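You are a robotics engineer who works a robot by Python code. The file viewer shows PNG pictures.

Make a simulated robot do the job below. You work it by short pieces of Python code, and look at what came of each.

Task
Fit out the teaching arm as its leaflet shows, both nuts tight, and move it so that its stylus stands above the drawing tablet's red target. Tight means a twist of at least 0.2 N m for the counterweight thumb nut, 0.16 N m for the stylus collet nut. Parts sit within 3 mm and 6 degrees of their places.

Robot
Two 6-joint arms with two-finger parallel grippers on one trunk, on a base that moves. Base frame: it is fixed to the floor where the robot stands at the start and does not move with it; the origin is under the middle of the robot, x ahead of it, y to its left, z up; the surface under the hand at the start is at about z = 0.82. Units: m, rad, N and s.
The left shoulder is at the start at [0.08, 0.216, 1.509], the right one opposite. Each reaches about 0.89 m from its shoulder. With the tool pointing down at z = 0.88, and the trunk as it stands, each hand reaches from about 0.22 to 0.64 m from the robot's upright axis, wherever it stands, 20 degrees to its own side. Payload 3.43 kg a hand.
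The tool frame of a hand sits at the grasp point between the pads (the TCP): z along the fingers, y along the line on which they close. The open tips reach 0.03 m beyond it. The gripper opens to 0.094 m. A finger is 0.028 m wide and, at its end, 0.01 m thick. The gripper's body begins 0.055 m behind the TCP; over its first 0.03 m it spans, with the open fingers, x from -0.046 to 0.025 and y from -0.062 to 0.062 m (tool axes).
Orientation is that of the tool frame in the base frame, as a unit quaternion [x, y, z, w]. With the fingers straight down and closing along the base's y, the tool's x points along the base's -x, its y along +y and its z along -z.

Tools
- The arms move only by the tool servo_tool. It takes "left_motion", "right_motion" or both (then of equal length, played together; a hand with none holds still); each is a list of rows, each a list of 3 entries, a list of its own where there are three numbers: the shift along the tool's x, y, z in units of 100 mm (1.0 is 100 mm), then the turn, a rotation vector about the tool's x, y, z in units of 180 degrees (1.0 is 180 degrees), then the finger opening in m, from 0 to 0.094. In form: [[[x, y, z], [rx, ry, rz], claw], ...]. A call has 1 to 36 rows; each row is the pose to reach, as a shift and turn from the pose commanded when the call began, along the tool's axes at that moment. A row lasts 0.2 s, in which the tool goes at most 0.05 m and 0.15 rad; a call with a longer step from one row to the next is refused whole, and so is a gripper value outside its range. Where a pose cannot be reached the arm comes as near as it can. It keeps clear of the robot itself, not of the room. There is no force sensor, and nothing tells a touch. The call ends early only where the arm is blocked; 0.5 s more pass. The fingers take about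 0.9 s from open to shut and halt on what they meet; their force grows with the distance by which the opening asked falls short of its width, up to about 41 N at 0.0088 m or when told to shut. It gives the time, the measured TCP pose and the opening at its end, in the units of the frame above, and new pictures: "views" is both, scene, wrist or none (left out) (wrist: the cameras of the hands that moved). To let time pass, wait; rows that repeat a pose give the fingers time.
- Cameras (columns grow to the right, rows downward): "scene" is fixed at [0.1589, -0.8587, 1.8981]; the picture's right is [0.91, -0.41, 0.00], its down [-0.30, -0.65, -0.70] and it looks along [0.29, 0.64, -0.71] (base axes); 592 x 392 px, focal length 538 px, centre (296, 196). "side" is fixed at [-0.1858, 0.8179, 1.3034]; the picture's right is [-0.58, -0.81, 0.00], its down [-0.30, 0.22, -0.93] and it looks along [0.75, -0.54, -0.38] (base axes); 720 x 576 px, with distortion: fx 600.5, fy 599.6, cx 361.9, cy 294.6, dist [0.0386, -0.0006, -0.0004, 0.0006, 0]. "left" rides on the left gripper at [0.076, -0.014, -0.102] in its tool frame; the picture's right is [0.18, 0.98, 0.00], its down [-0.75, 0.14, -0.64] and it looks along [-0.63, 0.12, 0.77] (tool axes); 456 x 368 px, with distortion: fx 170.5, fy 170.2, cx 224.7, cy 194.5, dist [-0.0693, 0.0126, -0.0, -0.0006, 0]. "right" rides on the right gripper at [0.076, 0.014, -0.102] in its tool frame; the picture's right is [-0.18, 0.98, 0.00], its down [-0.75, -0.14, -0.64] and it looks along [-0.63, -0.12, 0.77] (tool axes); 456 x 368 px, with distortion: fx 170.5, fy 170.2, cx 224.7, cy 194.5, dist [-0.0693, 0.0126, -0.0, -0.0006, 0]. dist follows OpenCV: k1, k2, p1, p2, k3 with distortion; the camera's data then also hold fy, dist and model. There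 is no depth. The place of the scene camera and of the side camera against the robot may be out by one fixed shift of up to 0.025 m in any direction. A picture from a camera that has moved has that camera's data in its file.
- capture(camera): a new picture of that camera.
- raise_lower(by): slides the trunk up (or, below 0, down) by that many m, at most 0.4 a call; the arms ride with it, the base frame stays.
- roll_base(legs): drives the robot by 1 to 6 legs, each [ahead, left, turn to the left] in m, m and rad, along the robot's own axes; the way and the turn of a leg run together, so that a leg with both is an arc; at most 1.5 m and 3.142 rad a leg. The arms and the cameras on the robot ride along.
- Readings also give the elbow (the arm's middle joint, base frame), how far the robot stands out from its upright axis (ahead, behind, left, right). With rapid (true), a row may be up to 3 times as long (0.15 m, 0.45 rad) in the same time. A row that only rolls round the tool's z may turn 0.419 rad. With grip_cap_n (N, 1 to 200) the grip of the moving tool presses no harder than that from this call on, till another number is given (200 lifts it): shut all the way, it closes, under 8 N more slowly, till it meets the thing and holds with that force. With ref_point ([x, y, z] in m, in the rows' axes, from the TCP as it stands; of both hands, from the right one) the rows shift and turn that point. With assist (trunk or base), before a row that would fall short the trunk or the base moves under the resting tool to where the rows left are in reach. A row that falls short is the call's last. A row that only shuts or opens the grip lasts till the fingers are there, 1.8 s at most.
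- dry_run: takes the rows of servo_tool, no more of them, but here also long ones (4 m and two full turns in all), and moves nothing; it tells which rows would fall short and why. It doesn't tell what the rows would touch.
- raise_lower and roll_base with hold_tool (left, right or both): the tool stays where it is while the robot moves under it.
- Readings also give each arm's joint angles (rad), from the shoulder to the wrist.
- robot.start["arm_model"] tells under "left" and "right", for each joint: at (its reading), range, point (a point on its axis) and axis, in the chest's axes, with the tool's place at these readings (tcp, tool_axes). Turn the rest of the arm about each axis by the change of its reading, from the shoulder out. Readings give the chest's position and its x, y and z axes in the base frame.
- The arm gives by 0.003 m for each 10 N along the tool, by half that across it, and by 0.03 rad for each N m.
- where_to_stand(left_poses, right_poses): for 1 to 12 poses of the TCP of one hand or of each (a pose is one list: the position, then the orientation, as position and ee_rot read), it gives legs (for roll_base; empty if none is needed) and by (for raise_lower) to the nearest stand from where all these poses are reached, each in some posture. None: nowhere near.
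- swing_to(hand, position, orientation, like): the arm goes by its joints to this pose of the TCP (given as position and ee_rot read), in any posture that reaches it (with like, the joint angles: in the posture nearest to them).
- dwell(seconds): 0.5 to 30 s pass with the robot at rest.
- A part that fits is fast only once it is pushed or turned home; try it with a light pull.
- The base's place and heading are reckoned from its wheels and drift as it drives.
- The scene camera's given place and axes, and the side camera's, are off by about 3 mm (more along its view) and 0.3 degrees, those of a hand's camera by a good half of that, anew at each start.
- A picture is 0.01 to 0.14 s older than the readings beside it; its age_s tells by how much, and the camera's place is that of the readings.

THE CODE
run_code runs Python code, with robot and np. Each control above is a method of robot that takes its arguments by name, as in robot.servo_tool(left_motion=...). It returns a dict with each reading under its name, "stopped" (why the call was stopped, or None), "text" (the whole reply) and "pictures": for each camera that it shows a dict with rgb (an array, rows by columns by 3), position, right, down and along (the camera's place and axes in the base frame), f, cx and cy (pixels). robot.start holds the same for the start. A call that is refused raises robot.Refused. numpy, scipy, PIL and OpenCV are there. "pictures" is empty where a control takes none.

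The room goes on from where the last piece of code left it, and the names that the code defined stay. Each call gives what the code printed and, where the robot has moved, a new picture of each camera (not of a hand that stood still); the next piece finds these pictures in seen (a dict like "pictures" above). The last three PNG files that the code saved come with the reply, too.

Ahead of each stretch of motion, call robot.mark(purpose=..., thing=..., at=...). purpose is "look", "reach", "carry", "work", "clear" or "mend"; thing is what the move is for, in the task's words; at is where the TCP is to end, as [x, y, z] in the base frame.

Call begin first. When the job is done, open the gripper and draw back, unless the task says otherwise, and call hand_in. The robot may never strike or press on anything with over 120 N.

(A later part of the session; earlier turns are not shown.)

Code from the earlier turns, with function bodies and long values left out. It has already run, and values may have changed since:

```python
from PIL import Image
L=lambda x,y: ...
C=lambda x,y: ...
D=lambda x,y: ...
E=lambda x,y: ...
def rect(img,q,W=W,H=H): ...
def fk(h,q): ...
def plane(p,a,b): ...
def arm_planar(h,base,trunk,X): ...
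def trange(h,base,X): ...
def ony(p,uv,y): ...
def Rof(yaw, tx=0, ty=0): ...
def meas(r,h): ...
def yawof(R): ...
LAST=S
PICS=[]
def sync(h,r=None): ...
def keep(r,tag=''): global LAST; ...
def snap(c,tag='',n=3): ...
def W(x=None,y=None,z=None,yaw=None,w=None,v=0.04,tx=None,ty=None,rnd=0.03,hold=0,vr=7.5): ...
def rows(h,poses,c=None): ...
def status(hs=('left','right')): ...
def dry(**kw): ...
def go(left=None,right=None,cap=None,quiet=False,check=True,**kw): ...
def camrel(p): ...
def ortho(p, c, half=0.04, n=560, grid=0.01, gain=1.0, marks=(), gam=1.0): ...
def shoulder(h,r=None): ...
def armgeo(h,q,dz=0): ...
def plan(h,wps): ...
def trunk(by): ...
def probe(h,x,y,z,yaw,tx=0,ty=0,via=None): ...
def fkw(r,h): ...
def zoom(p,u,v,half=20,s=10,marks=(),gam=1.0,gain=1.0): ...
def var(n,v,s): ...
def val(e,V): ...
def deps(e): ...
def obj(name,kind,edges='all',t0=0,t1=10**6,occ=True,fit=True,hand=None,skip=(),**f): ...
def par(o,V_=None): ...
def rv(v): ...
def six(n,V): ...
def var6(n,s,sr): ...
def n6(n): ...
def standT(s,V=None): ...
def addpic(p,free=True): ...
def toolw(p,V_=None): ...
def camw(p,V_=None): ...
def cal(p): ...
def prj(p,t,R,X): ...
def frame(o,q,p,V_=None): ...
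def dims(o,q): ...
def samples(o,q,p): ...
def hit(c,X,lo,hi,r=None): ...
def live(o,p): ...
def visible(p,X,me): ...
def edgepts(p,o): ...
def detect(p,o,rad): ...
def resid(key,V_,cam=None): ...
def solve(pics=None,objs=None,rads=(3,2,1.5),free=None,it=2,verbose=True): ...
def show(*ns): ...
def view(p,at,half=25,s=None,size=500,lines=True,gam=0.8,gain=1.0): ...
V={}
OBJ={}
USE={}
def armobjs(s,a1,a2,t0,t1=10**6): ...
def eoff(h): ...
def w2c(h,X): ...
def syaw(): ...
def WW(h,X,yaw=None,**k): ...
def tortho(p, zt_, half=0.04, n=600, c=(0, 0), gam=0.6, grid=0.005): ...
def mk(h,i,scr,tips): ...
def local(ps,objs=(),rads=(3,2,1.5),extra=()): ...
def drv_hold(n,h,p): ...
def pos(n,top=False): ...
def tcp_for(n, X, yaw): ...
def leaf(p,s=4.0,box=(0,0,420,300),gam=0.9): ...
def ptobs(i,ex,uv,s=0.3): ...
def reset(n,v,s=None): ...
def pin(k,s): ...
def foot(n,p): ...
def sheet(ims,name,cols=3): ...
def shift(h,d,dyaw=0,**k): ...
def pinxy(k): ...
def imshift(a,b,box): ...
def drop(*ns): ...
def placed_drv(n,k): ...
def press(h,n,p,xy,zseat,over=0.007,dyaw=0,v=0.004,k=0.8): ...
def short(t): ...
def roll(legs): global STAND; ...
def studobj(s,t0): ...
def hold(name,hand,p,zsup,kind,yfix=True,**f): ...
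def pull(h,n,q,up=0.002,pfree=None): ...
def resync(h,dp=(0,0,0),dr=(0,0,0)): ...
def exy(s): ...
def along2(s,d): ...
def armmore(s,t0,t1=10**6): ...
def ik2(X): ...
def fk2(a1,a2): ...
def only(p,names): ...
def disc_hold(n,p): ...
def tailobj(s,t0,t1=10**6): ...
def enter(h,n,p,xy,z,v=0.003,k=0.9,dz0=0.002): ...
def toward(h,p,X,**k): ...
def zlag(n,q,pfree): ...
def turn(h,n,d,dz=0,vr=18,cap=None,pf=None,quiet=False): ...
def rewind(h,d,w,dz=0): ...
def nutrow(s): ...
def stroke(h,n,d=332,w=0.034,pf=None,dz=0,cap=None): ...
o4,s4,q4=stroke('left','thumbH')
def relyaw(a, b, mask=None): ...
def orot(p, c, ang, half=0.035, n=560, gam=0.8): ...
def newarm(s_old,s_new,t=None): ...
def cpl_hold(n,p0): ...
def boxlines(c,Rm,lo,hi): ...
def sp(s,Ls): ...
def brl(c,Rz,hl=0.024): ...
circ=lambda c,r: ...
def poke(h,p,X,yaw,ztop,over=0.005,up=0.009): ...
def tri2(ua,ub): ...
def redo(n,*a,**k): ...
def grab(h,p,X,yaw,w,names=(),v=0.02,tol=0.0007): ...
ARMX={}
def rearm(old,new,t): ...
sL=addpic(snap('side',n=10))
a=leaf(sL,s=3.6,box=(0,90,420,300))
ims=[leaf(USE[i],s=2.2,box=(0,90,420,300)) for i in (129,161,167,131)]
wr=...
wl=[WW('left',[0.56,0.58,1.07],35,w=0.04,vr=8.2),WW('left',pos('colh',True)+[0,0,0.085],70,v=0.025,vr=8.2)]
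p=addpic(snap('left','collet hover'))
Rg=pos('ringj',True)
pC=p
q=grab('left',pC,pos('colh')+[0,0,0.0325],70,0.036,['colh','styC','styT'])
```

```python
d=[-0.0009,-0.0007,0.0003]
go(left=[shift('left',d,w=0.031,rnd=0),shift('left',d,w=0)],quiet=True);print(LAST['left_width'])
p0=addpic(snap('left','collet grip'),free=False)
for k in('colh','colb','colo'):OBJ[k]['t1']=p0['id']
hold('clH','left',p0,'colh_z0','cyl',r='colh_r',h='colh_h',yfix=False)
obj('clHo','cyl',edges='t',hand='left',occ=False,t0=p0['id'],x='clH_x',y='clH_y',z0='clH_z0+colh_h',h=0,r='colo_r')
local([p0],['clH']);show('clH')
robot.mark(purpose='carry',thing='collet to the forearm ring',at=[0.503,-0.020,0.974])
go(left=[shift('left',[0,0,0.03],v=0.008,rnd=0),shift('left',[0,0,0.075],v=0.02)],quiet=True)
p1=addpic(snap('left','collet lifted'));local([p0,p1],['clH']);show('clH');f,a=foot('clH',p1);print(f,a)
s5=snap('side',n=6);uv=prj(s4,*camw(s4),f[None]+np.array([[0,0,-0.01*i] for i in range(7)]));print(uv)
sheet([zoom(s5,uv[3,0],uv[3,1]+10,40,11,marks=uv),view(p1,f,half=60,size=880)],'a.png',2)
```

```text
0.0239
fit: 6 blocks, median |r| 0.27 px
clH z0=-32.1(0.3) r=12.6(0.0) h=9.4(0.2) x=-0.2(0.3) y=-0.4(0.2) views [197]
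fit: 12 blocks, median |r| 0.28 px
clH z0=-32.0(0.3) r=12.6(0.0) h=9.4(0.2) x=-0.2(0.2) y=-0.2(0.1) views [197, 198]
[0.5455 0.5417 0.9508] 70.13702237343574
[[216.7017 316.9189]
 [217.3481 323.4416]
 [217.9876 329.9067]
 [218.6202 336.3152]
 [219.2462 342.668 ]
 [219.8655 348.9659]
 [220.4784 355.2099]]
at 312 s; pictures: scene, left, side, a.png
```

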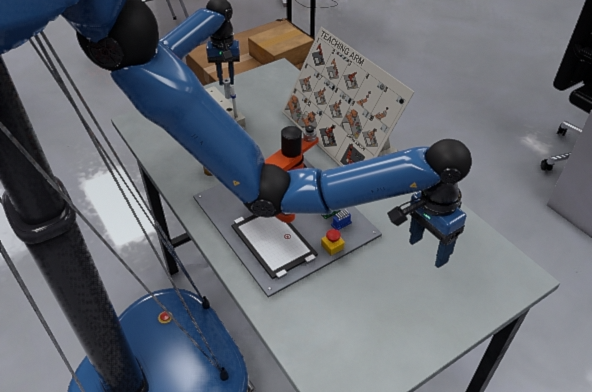

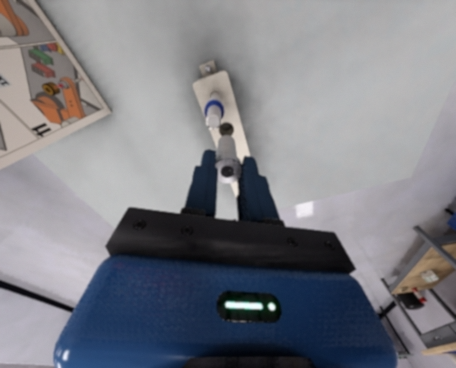

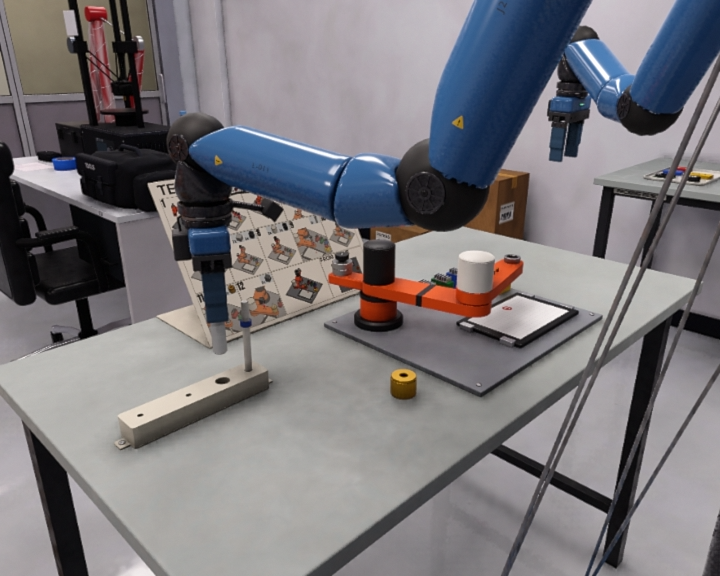

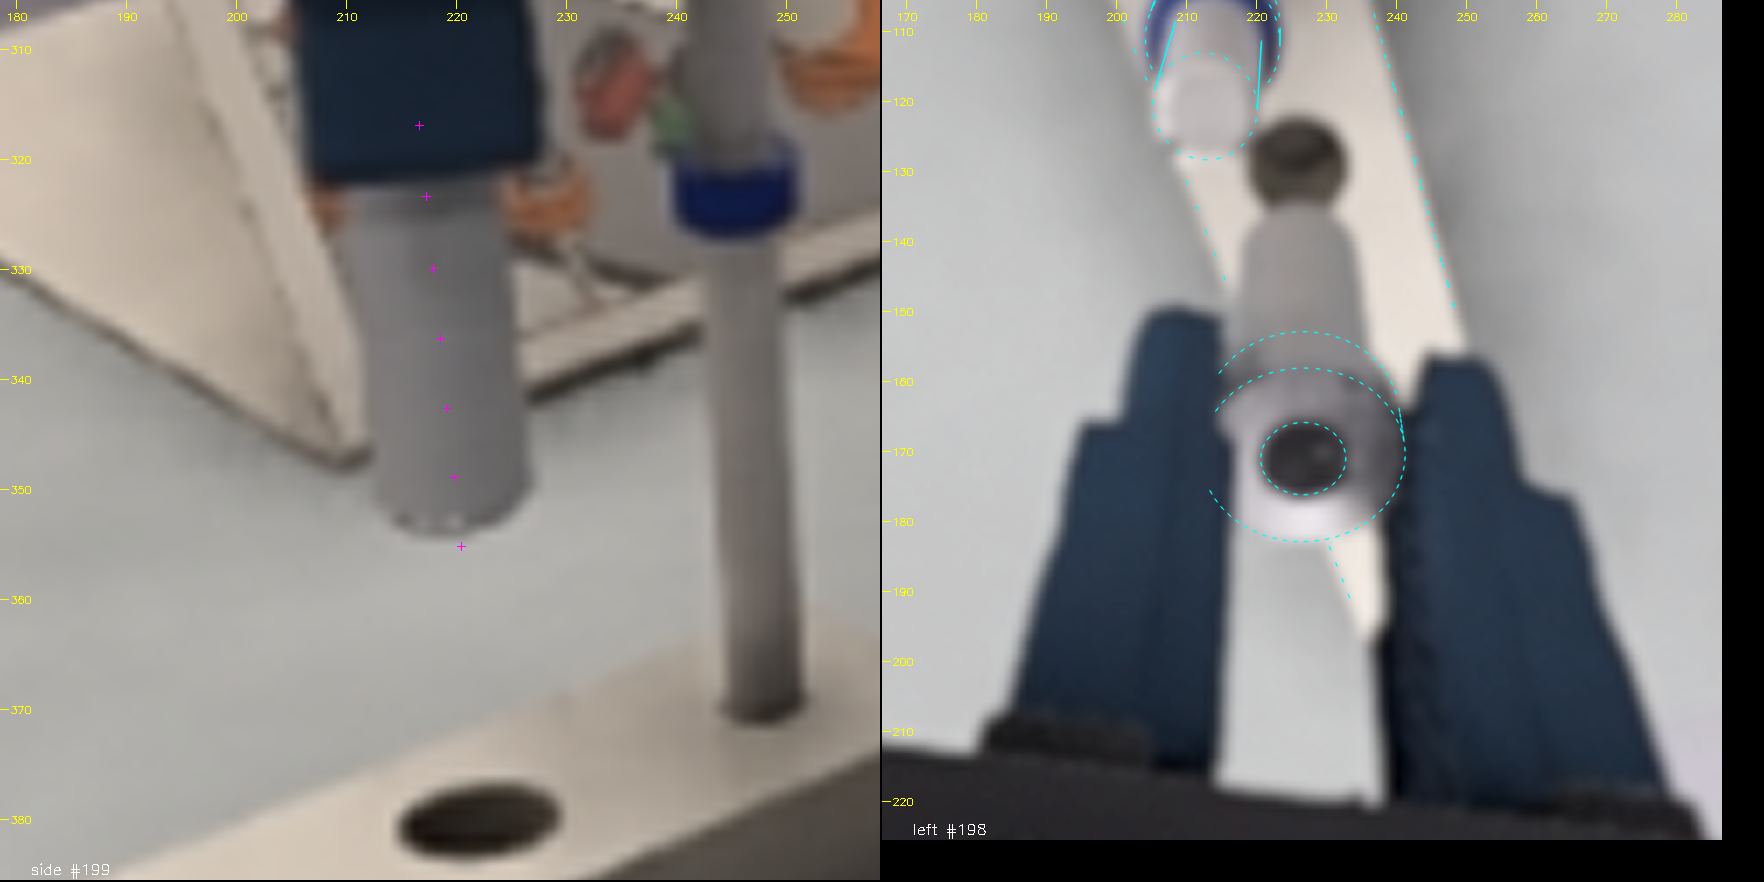

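```python
obj('clB','cyl',edges='sb',hand='left',t0=p1['id'],x=(V['clH_x'],0.002),y=(V['clH_y'],0.002),z0='clH_z0-0.0528',h=0.022,r='colb_r')
local([p1],['clB']);show('clB')
Rg=pos('ringj',True);X=tcp_for('clB',Rg+[0,0,0.008],70);print(X)
go(left=[WW('left',[0.505,0.535,1.02],v=0.03,rnd=0.02),WW('left',[0.51,0.40,1.05],v=0.045),WW('left',[0.533,0.169,1.052],v=0.045),WW('left',X+[0.003,0.018,0.016],v=0.045,rnd=0.012),WW('left',X,70,v=0.012)])
rearm('j','k',len(PICS));
for k in('sringk','eringk'):OBJ[k]['t1']=0
p=addpic(snap('left','collet above ring'));local([p1,p],['clB','clH'],extra=['a1k','a2k']);show('clB','clH','ringk');Rg=pos('ringk',True);f,a=foot('clB',p);print(f,a,(Rg-f)*1000,yawof(toolw(p)[1]))
s5=snap('side',n=6);uv=prj(s4,*camw(s4),np.array([f,Rg]))
sheet([view(p,Rg,half=40,size=640),view(p,Rg+[0,0,0.05],half=160,size=640),zoom(s5,uv[0,0],uv[0,1],26,12,marks=uv)],'a.png',3)
```

```text
fit: 7 blocks, median |r| 0.30 px
clB x=0.9(0.3) y=0.1(0.2) z0=-84.8 h=22.0 r=10.0(0.1) views [198]
[ 0.5029 -0.0204  1.0346]
left at [ 0.5015 -0.0212  1.0345] yaw,tilt [69.89 -0.03 -0.16] err mm/deg [-1.3  -2.92 -0.3  -0.14 -0.03 -0.16] w 0.0232 q [-0.946, 0.438, 0.0, 1.389, -0.002, -1.826, 2.005]
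t 315.9 trunk [-0.84, 0.0] chest [0.0994, 0.1098, 1.5069] stopped None
fit: 25 blocks, median |r| 0.30 px
clB x=1.3(0.2) y=0.1(0.1) z0=-84.8 h=22.0 r=10.0(0.1) views [198, 200]
clH z0=-32.0(0.2) r=12.6(0.0) h=9.4(0.2) x=-0.1(0.1) y=-0.1(0.1) views [197, 198, 200]
ringk x=502.7 y=-19.7 z0=932.5(0.4) h=9.3(0.1) r=15.0(0.0) views [200]
[ 0.5014 -0.021   0.9508] 69.93830118809959 [ 1.3107  1.3724 -8.9553] [69.9383 -0.0735 -0.1668]
at 316 s; pictures: scene, left, side, a.png
```

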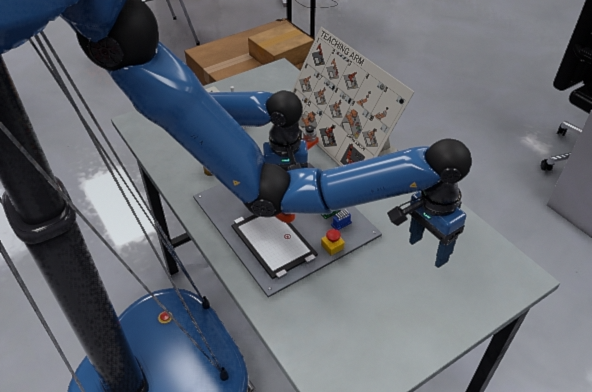

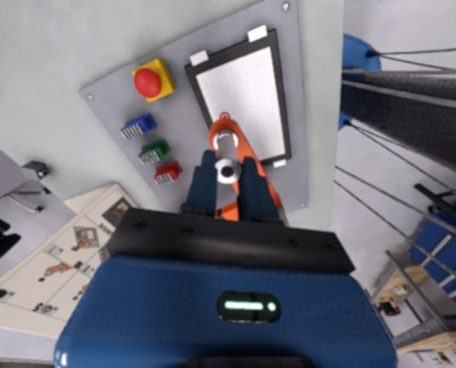

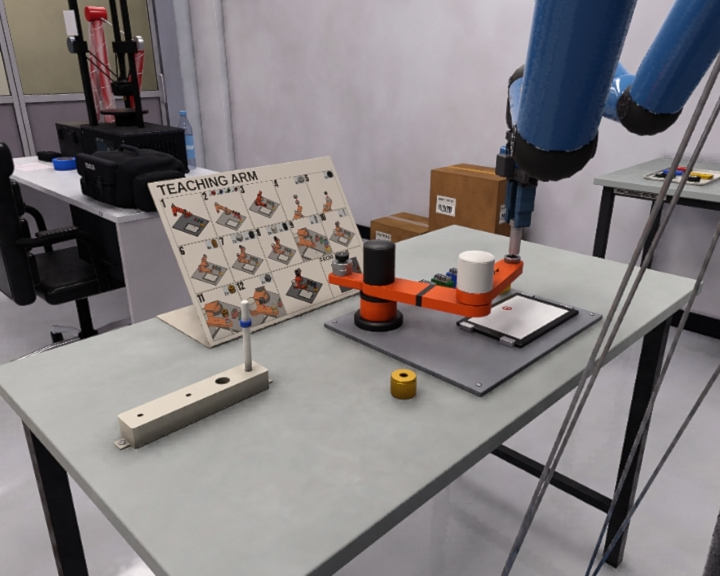

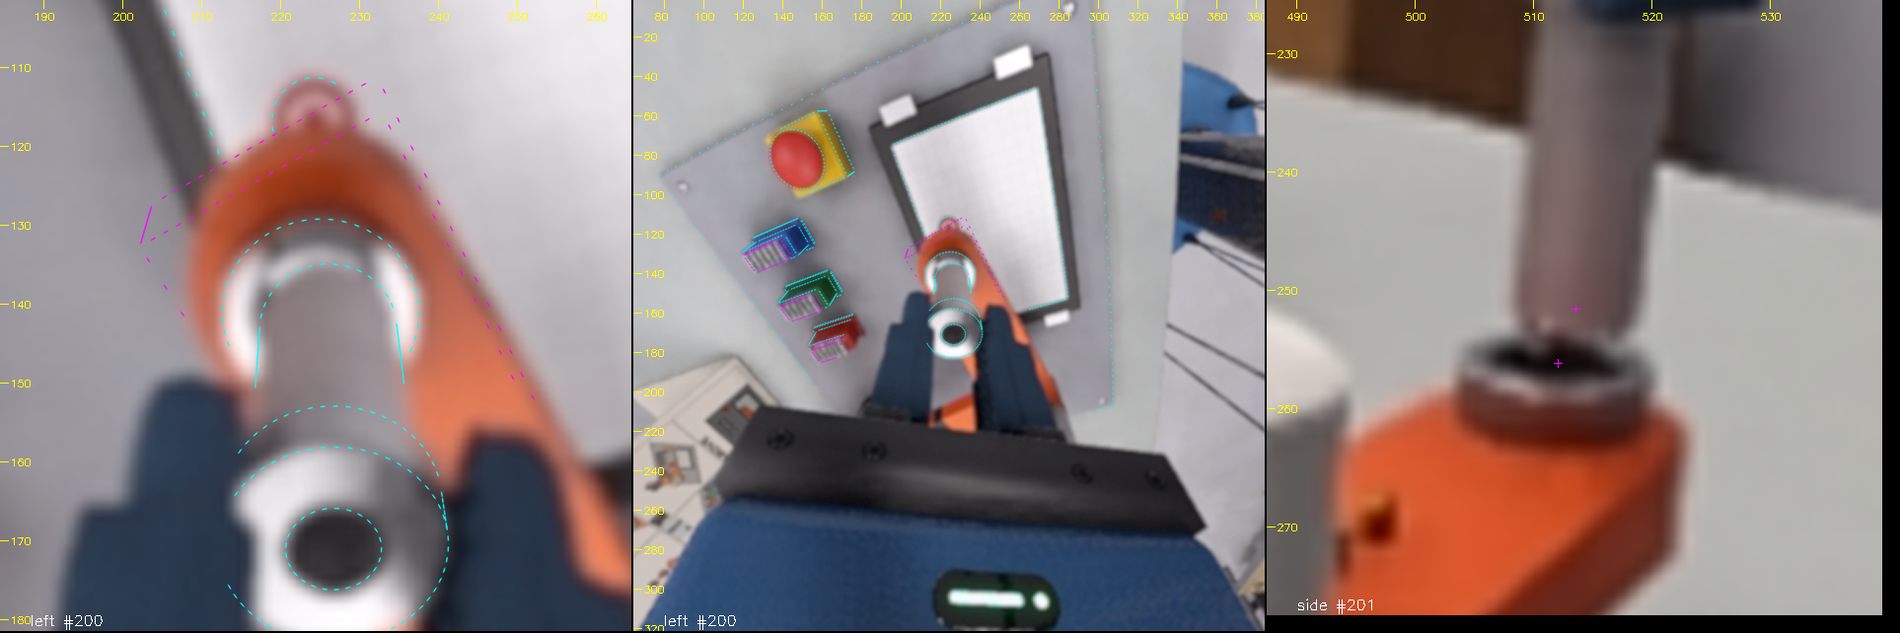

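```python
pfree=p;reset('clB_x',0.001,0.0001)
q,lag=enter('left','clB',p,Rg[:2],Rg[2]-0.004,k=0.85,v=0.004);print(yawof(toolw(q)[1]))
s5=snap('side',n=6)
sheet([view(q,Rg,half=40,size=640),zoom(s5,uv[0,0],uv[0,1],26,12)],'a.png',3)
```

```text
fit: 16 blocks, median |r| 0.28 px
entered foot [ 0.5035 -0.0202  0.9432] off [-0.8389  0.5683] lag mm 5.3
[69.9407 -0.2229 -0.3185]
at 317 s; pictures: scene, left, side, a.png
```

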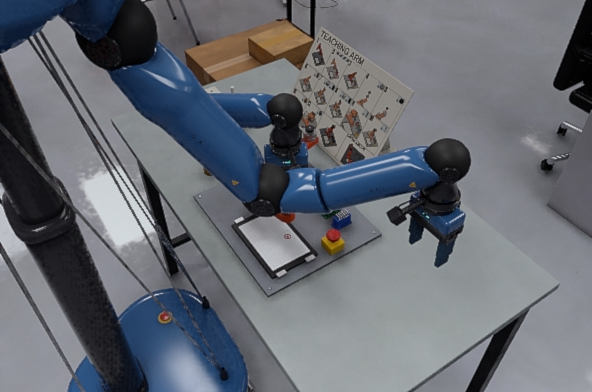

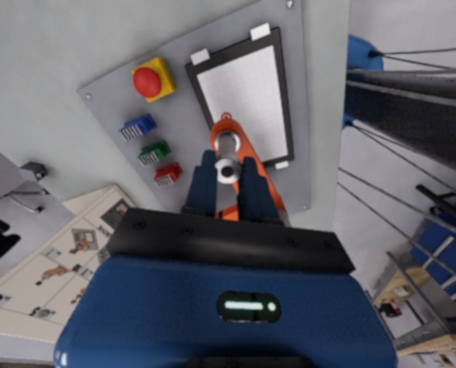

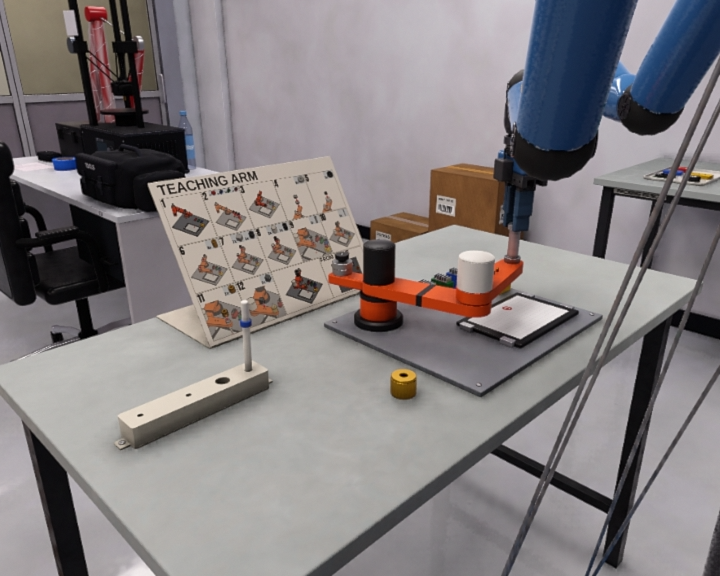

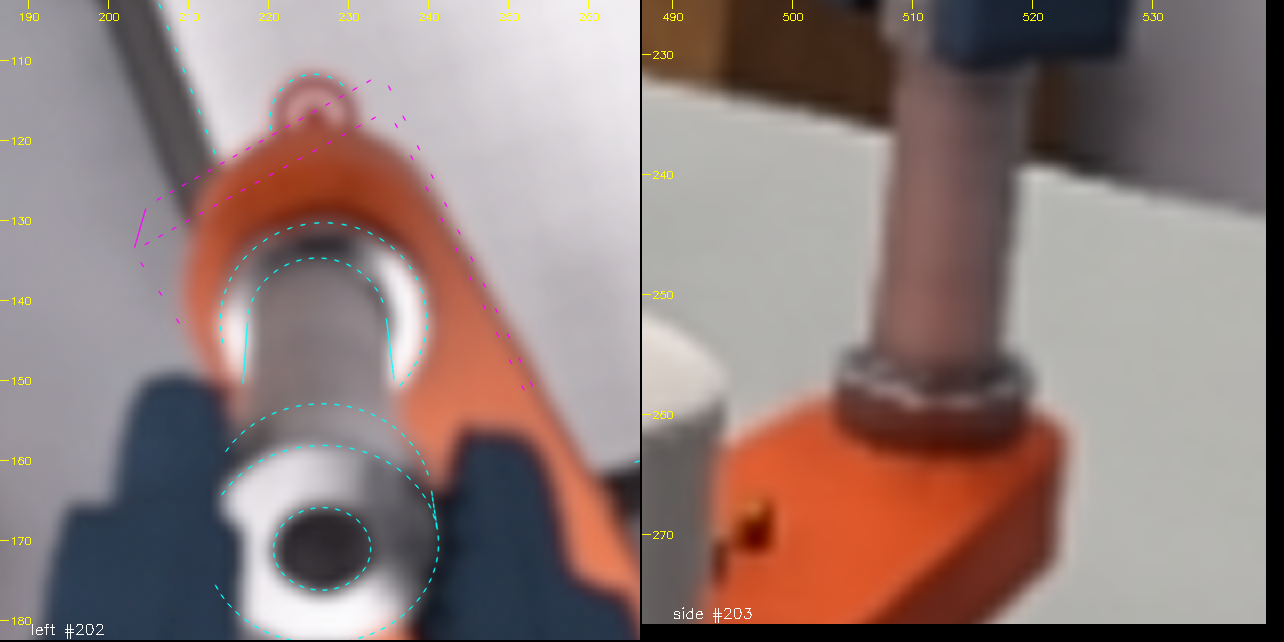

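```python
def retry(h,n,d,lag,down,pf,ref,zref):
    go(**{h:[shift(h,[0,0,lag+0.0002],v=0.008,rnd=0),shift(h,[*d,lag+0.0002],v=0.0011,rnd=0),shift(h,[*d,lag-down],v=0.0025)]},quiet=True)
    q=addpic(snap(h,n+' retry'),free=False);local([q]);f,a=foot(n,q);print('above ref mm %.1f'%((f[2]-zref)*1000),'off',(np.array(ref[:2])-f[:2])*1000,yawof(toolw(q)[1]),'lag %.1f'%(zlag('',q,pf)*1000));return q
q=retry('left','clB',[-0.0007,0.0005],0.0053,0.005,pfree,Rg,Rg[2])
s5=snap('side',n=6)
sheet([view(q,Rg,half=40,size=640),zoom(s5,uv[0,0],uv[0,1],26,12)],'a.png',3)
```

```text
fit: 16 blocks, median |r| 0.25 px
above ref mm 1.4 off [-0.7586  0.6492] [69.9464 -0.2563 -0.5167] lag 5.1
at 319 s; pictures: scene, side, a.png
```

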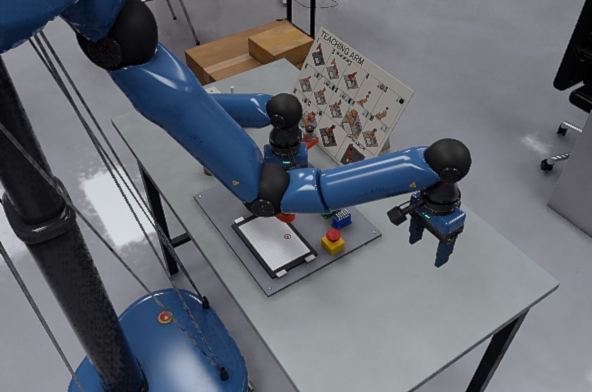

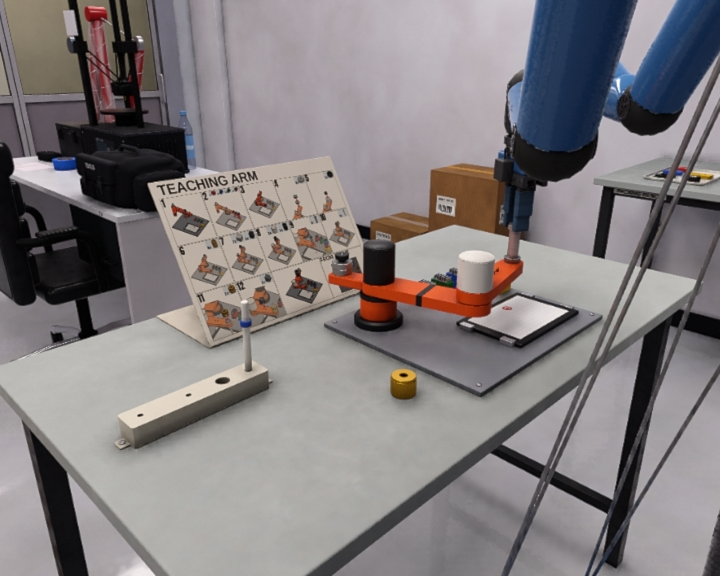

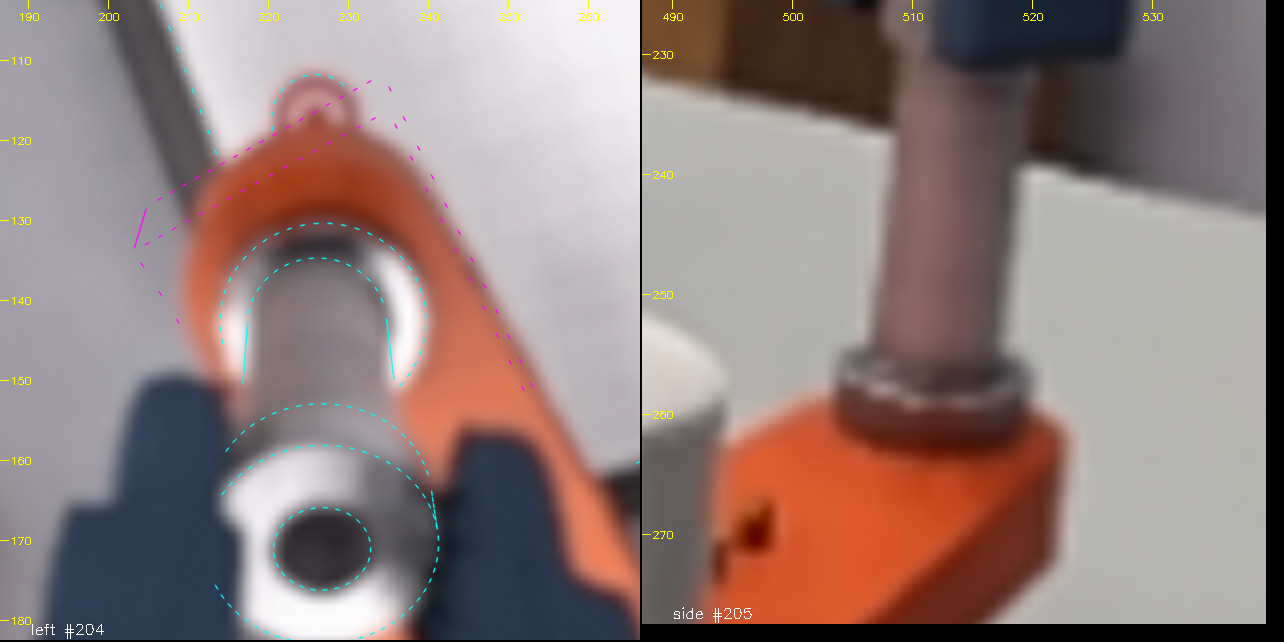

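```python
go(left=[shift('left',[0,0,0.0068],v=0.007)],quiet=True)
p=addpic(snap('left','collet clear'));local([p]);f,a=foot('clB',p);print(f,(Rg-f)*1000,yawof(toolw(p)[1]),zlag('',p,pfree))
s5=snap('side',n=6)
sheet([view(p,Rg,half=25,size=640),zoom(p,226,143,25,13),zoom(s5,uv[0,0],uv[0,1],16,20)],'a.png',3)
```

```text
fit: 16 blocks, median |r| 0.28 px
[ 0.5025 -0.0199  0.9448] [ 0.1917  0.2202 -2.9641] [69.9221 -0.0824 -0.1498] -0.00013534097232859033
at 319 s; pictures: scene, side, a.png
```

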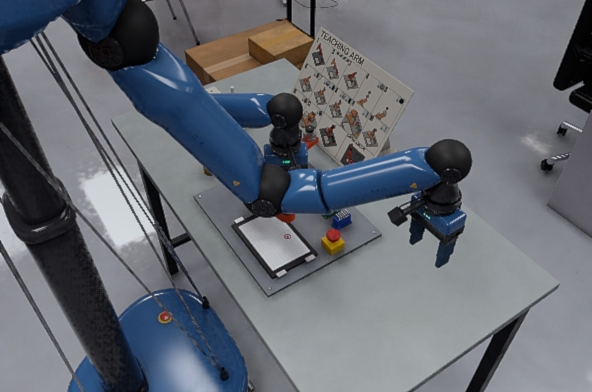

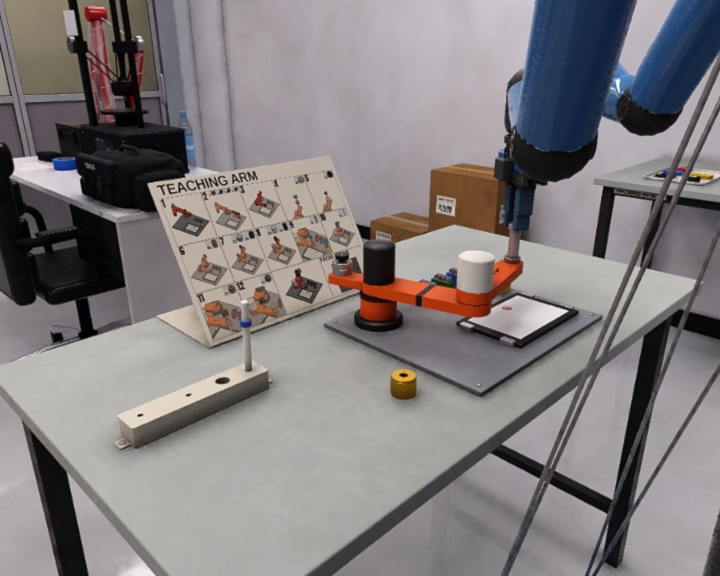

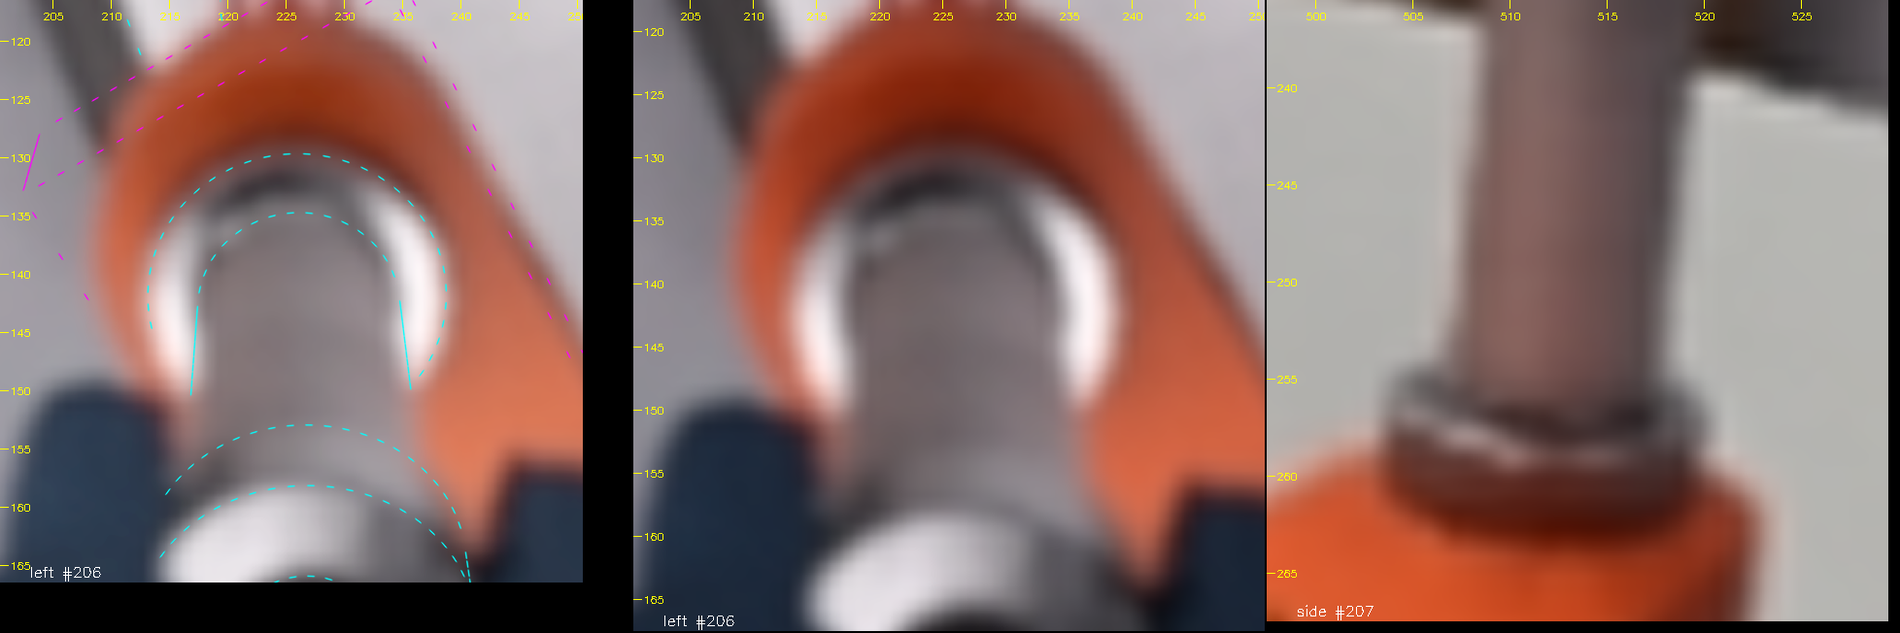

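```python
pfree=p
go(left=[shift('left',[0,0.0002,-0.006],v=0.002)],quiet=True)
q=addpic(snap('left','collet in'),free=False);local([q]);f,a=foot('clB',q);print(f,(Rg-f)*1000,yawof(toolw(q)[1]),zlag('',q,pfree))
```

```text
fit: 16 blocks, median |r| 0.25 px
[ 0.503  -0.0196  0.9392] [-0.2852 -0.0492  2.6154] [69.9356 -0.14   -0.1789] 0.0004212017357283493
at 320 s; pictures: scene, left, side
```

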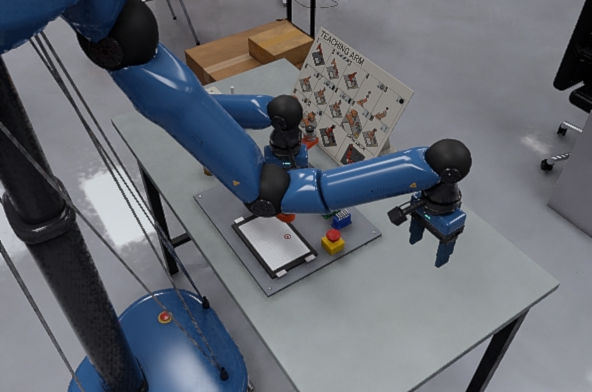

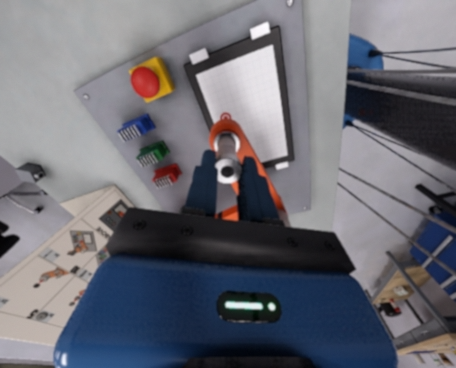

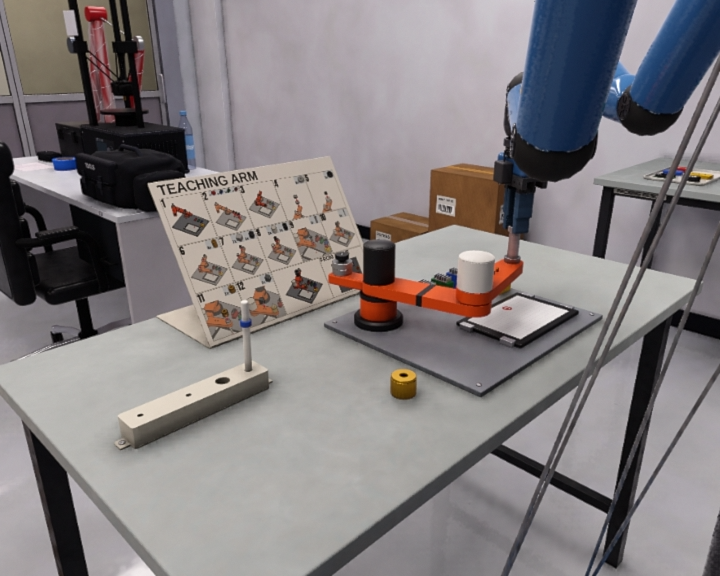

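```python
fh,_=foot('clH',q);d=Rg-fh;print(d*1000);OBJ['clB']['t1']=len(PICS)
go(left=[shift('left',[d[0]*0.6,d[1]*0.6,d[2]+0.006],v=0.008,rnd=0),shift('left',[d[0]*0.6,d[1]*0.6,d[2]-0.001],v=0.003)],quiet=True)
q=addpic(snap('left','collet seated'),free=False);local([q]);f,a=foot('clH',q);print(f,(Rg-f)*1000,yawof(toolw(q)[1]),zlag('',q,pfree))
s5=snap('side',n=6)
sheet([view(q,Rg,half=40,size=640),zoom(s5,uv[0,0],uv[0,1]+10,26,12)],'a.png',3)
```

```text
[  0.0003   0.9702 -50.1866]
fit: 15 blocks, median |r| 0.27 px
[ 0.503  -0.0202  0.9439] [-0.3288  0.5861 -2.0906] [69.9877 -0.1736 -0.2612] 0.0035115273210982734
at 322 s; pictures: scene, left, side, a.png
```

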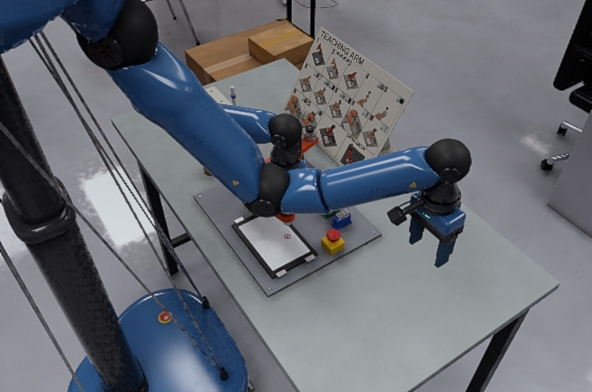

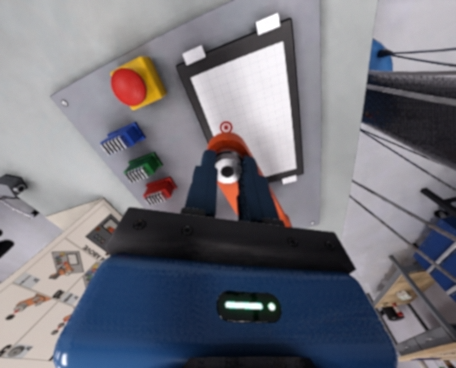

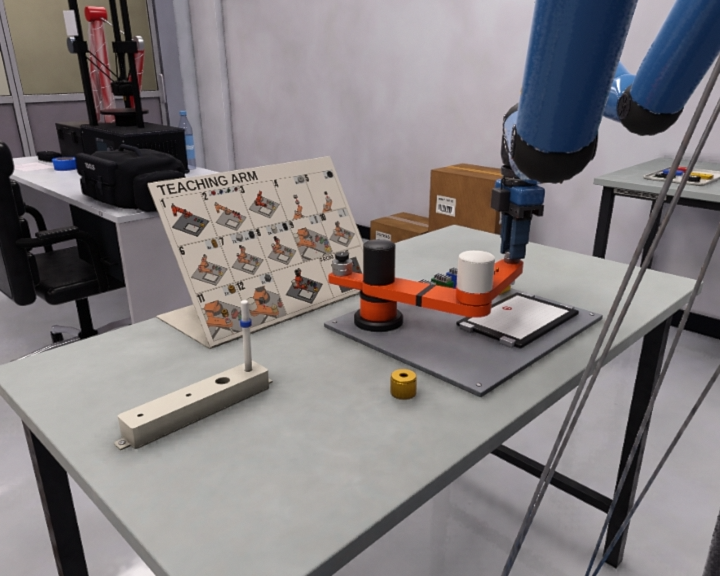

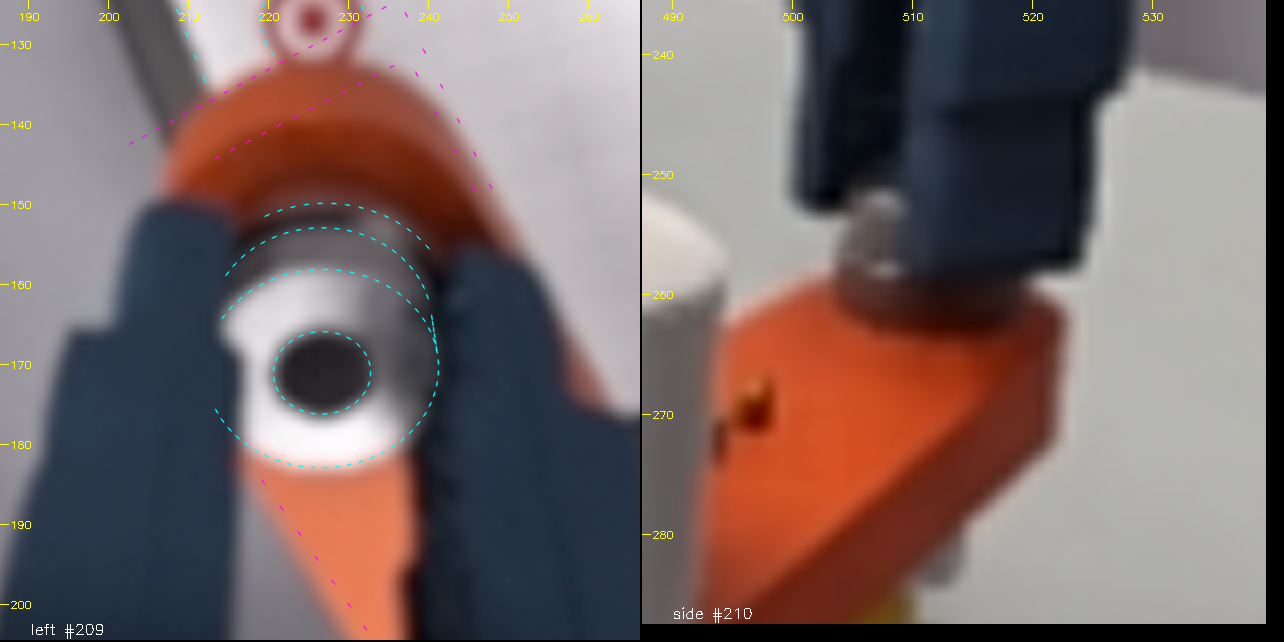

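```python
robot.mark(purpose='work',thing='press the collet home',at=[0.503,-0.020,0.975])
go(left=[shift('left',[0,0,-0.005],v=0.004)],quiet=True)
q2=addpic(snap('left','collet pressed'),free=False);local([q2]);f,a=foot('clH',q2);print(f,(Rg-f)*1000,yawof(toolw(q2)[1]),zlag('',q2,pfree),imshift(q,q2,(215,160,240,185)))
s6=snap('side',n=6)
r=pull('left','clH',q2,up=0.0015,pfree=pfree);print(yawof(toolw(r)[1]),zlag('',r,pfree),imshift(q,r,(215,160,240,185)))
s7=snap('side',n=6)
sheet([zoom(s,uv[0,0],uv[0,1]+14,24,12) for s in(s5,s6,s7)],'a.png',3)
```

```text
fit: 15 blocks, median |r| 0.28 px
[ 0.503  -0.0202  0.9438] [-0.3279  0.5423 -1.9971] [69.889  -0.2252 -0.2341] 0.008417862408477528 (array([ 0.02, -0.01]), 0.999)
fit: 15 blocks, median |r| 0.27 px
rise under pull mm 1.46
[69.9811 -0.0906 -0.3315] -3.557476900495349e-05 (array([0.05, 0.  ]), 0.999)
at 324 s; pictures: scene, side, a.png
```

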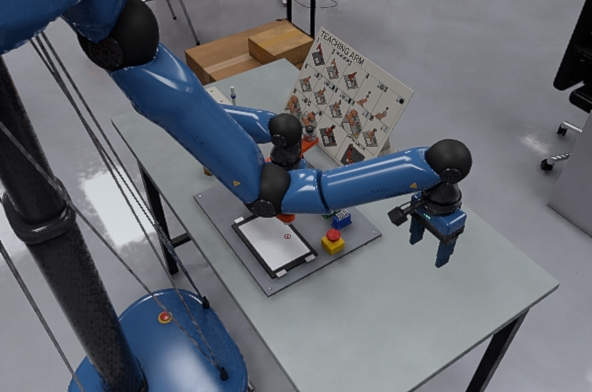

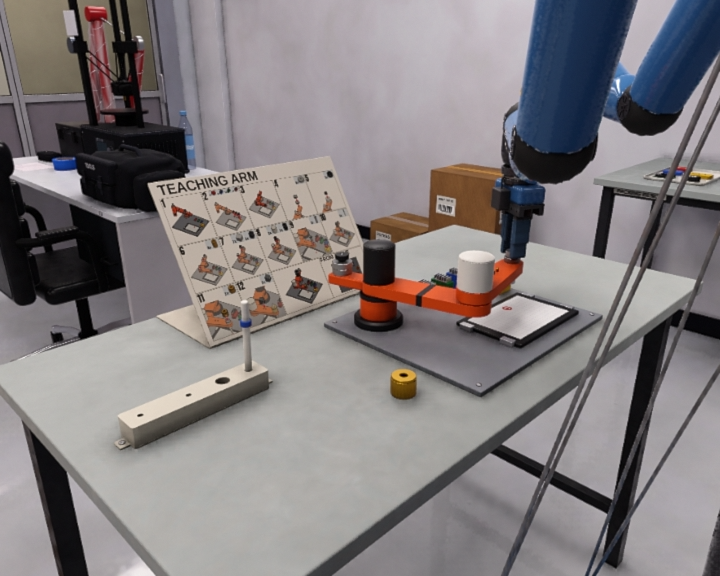

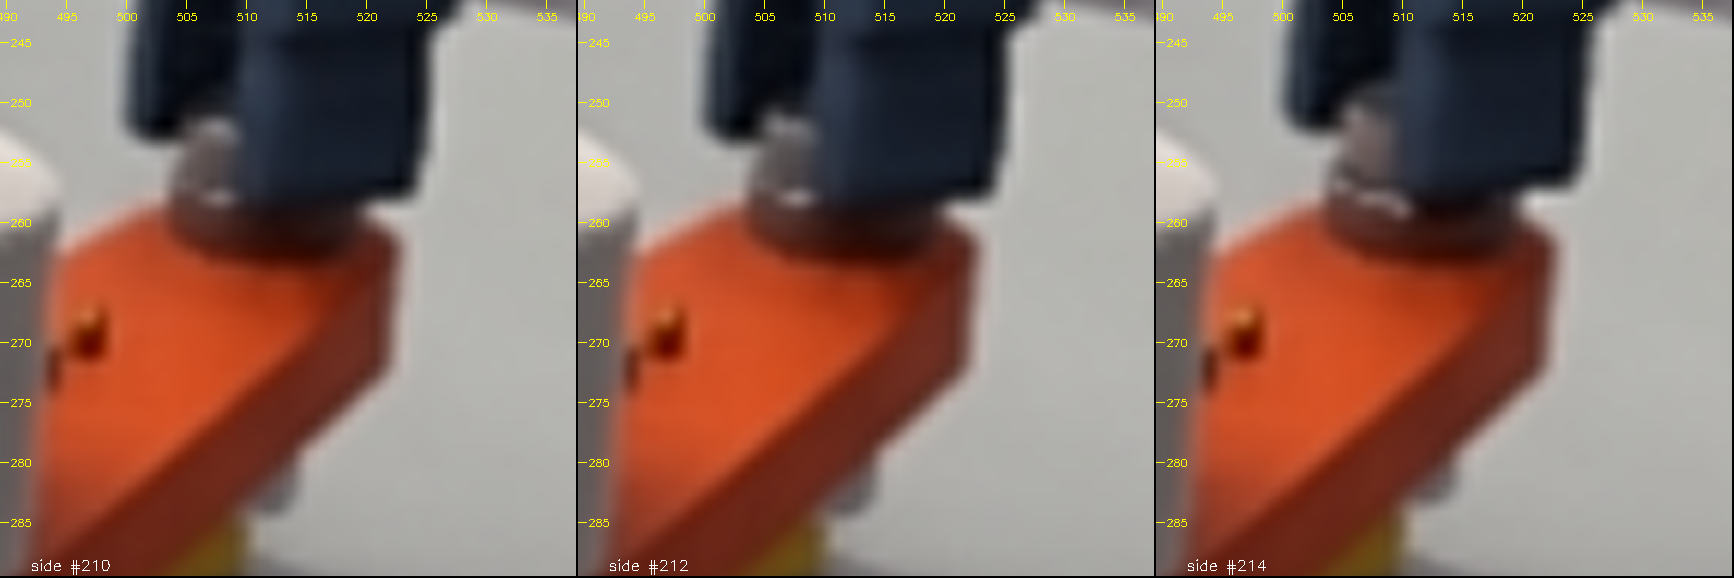

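```python
robot.mark(purpose='clear',thing='collet',at=[0.503,-0.020,1.03])
go(left=[shift('left',[0,0,-0.0018],v=0.004,rnd=0),shift('left',[0,0,-0.0018],w=0.036,rnd=0)],quiet=True)
drop('clH','clHo')
def rxy(s):return along2(s,'L2')
var('clz',0.9435,0.001)
ARMX['clP']=lambda s,t:obj('clP'+s,'cyl',edges='t',t0=t,x=rxy(s)[0],y=rxy(s)[1],z0='clz',h='colh_h',r='colh_r')
ARMX['clPo']=lambda s,t:obj('clPo'+s,'cyl',edges='t',occ=False,t0=t,x=rxy(s)[0],y=rxy(s)[1],z0='clz+colh_h',h=0,r='colo_r')
for k in('clP','clPo'):ARMX[k]('k',len(PICS))
robot.mark(purpose='reach',thing='stylus',at=[0.552,0.499,0.966])
XS=np.array([0.5520,0.4990,0.9656])
go(left=[shift('left',[0,0,0.06],v=0.025,rnd=0.025),WW('left',[0.533,0.169,1.045],85,v=0.045),WW('left',XS+[-0.002,-0.03,0.065],110,v=0.045,rnd=0.02),WW('left',XS+[0,0,0.04],110,v=0.015,w=0.03)])
p=addpic(snap('left','stylus hover'));local([p],['styC','styT']);show('styC','styT')
q=grab('left',p,XS,110,0.03,['styC','styT'],v=0.012)
sheet([view(p,pos('styC'),half=50,size=640),view(q,pos('styC'),half=50,size=640)],'a.png',3)
```

```text
left at [0.5505 0.4992 1.0052] yaw,tilt [109.95  -0.12   0.23] err mm/deg [-1.37 -2.19 -0.33 -0.08 -0.12  0.23] w 0.0298 q [0.223, 0.241, 0.0, 1.59, 0.002, -1.834, 1.538]
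t 329.5 trunk [-0.84, 0.0] chest [0.1001, 0.1106, 1.5077] stopped None
fit: 23 blocks, median |r| 0.28 px
styC x=549.3(0.0) y=498.4(0.1) z0=925.8(0.2) h=8.1(0.3) r=8.1(0.0) views [137, 141, 195, 196, 197, 198, 215]
styT x=548.7(0.1) y=497.8(0.1) z0=933.9 h=28.8(0.3) r=5.3(0.0) views [137, 141, 195, 196, 197, 198, 215]
fit: 28 blocks, median |r| 0.28 px
at [0.5521 0.4988 0.9663] [110.0362  -0.0803   0.0745] off [-0.1253  0.1988 -0.7489]
at 331 s; pictures: scene, left, side, a.png
```

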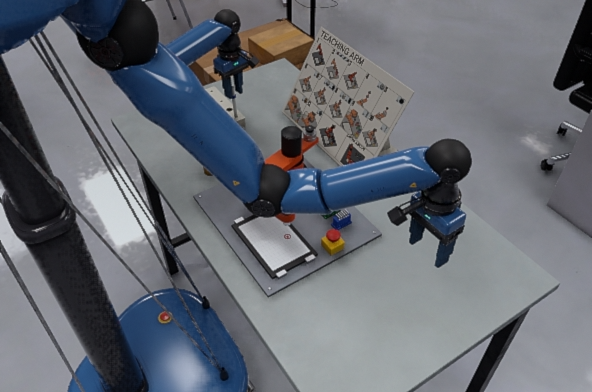

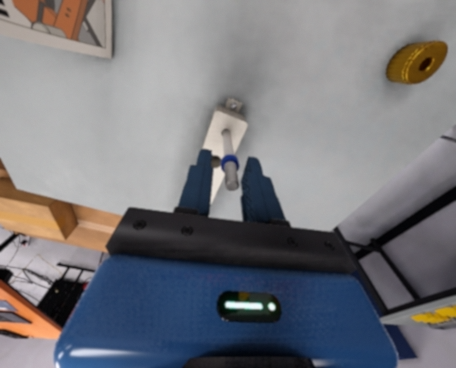

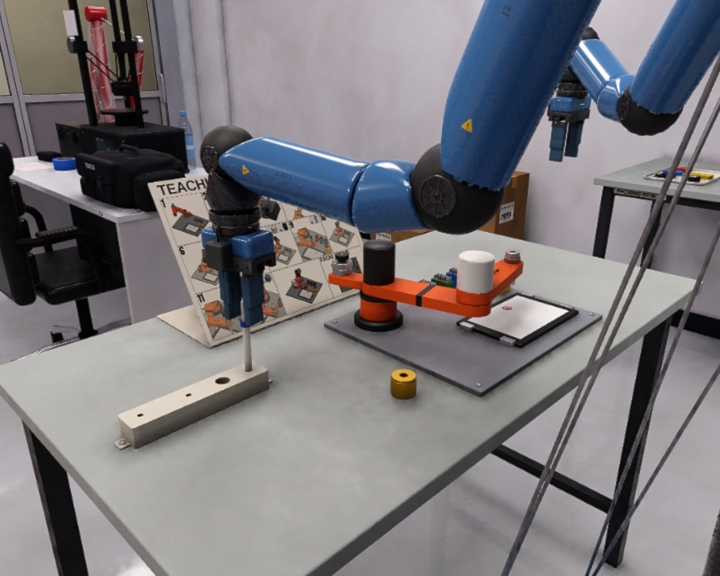

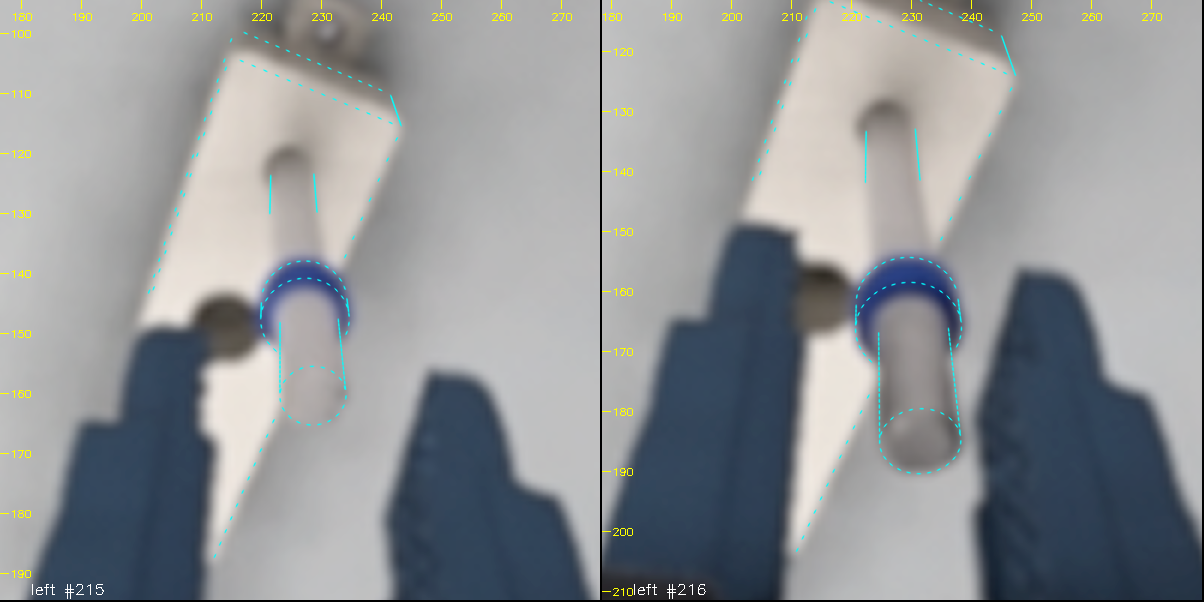

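```python
go(left=[shift('left',[0,0,-0.0008],w=0.02,rnd=0),shift('left',[0,0,-0.0008],w=0.015,rnd=0),shift('left',[0,0,-0.0008],w=0)],quiet=True);print(LAST['left_width'])
p0=addpic(snap('left','stylus grip'),free=False)
for k in('styC','styT','styB'):OBJ[k]['t1']=p0['id']
hold('stH','left',p0,'styC_z0','cyl',r='styC_r',h='styC_h',yfix=False)
obj('stHT','cyl',edges='ts',hand='left',t0=p0['id'],x=(0,0.003),y=(0,0.001),z0='stH_z0+styC_h',h='styT_h',r='styT_r')
local([p0],['stH','stHT']);show('stH','stHT')
robot.mark(purpose='carry',thing='stylus to the collet',at=[0.503,-0.020,0.993])
go(left=[shift('left',[0,0,0.032],v=0.008,rnd=0),shift('left',[0,0,0.07],v=0.02)],quiet=True)
p1=addpic(snap('left','stylus lifted'));local([p0,p1],['stH','stHT']);show('stH','stHT');f,a=foot('stH',p1);print(f,a,yawof(toolw(p1)[1]))
s5=snap('side',n=8);uv=prj(s4,*camw(s4),f[None]+np.array([[0,0,-0.01*i] for i in range(12)]));print(uv[[0,8,9,10,11]])
sheet([zoom(s5,uv[6,0],uv[6,1]+10,55,8,marks=uv),view(p1,f-[0,0,0.03],half=40,size=880)],'a.png',2)
```

```text
0.01
fit: 4 blocks, median |r| 0.38 px
stH z0=-40.2(0.4) r=8.1(0.0) h=8.0(0.3) x=0.9(0.3) y=-0.1(0.3) views [217]
stHT x=0.2(0.5) y=0.4(0.2) z0=-32.1 h=28.7(0.3) r=5.3(0.0) views [217]
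fit: 9 blocks, median |r| 0.32 px
stH z0=-40.2(0.4) r=8.1(0.0) h=8.0(0.3) x=0.9(0.3) y=-0.2(0.3) views [217, 218]
stHT x=0.3(0.4) y=0.3(0.2) z0=-32.1 h=28.7(0.3) r=5.3(0.0) views [217, 218]
[0.5519 0.4994 0.9952] 110.04764881863461 [110.0475  -0.1573   0.1654]
[[240.3596 279.5666]
 [244.5162 330.7706]
 [245.0118 336.9271]
 [245.5023 343.0322]
 [245.9879 349.0867]]
at 334 s; pictures: scene, left, side, a.png
```

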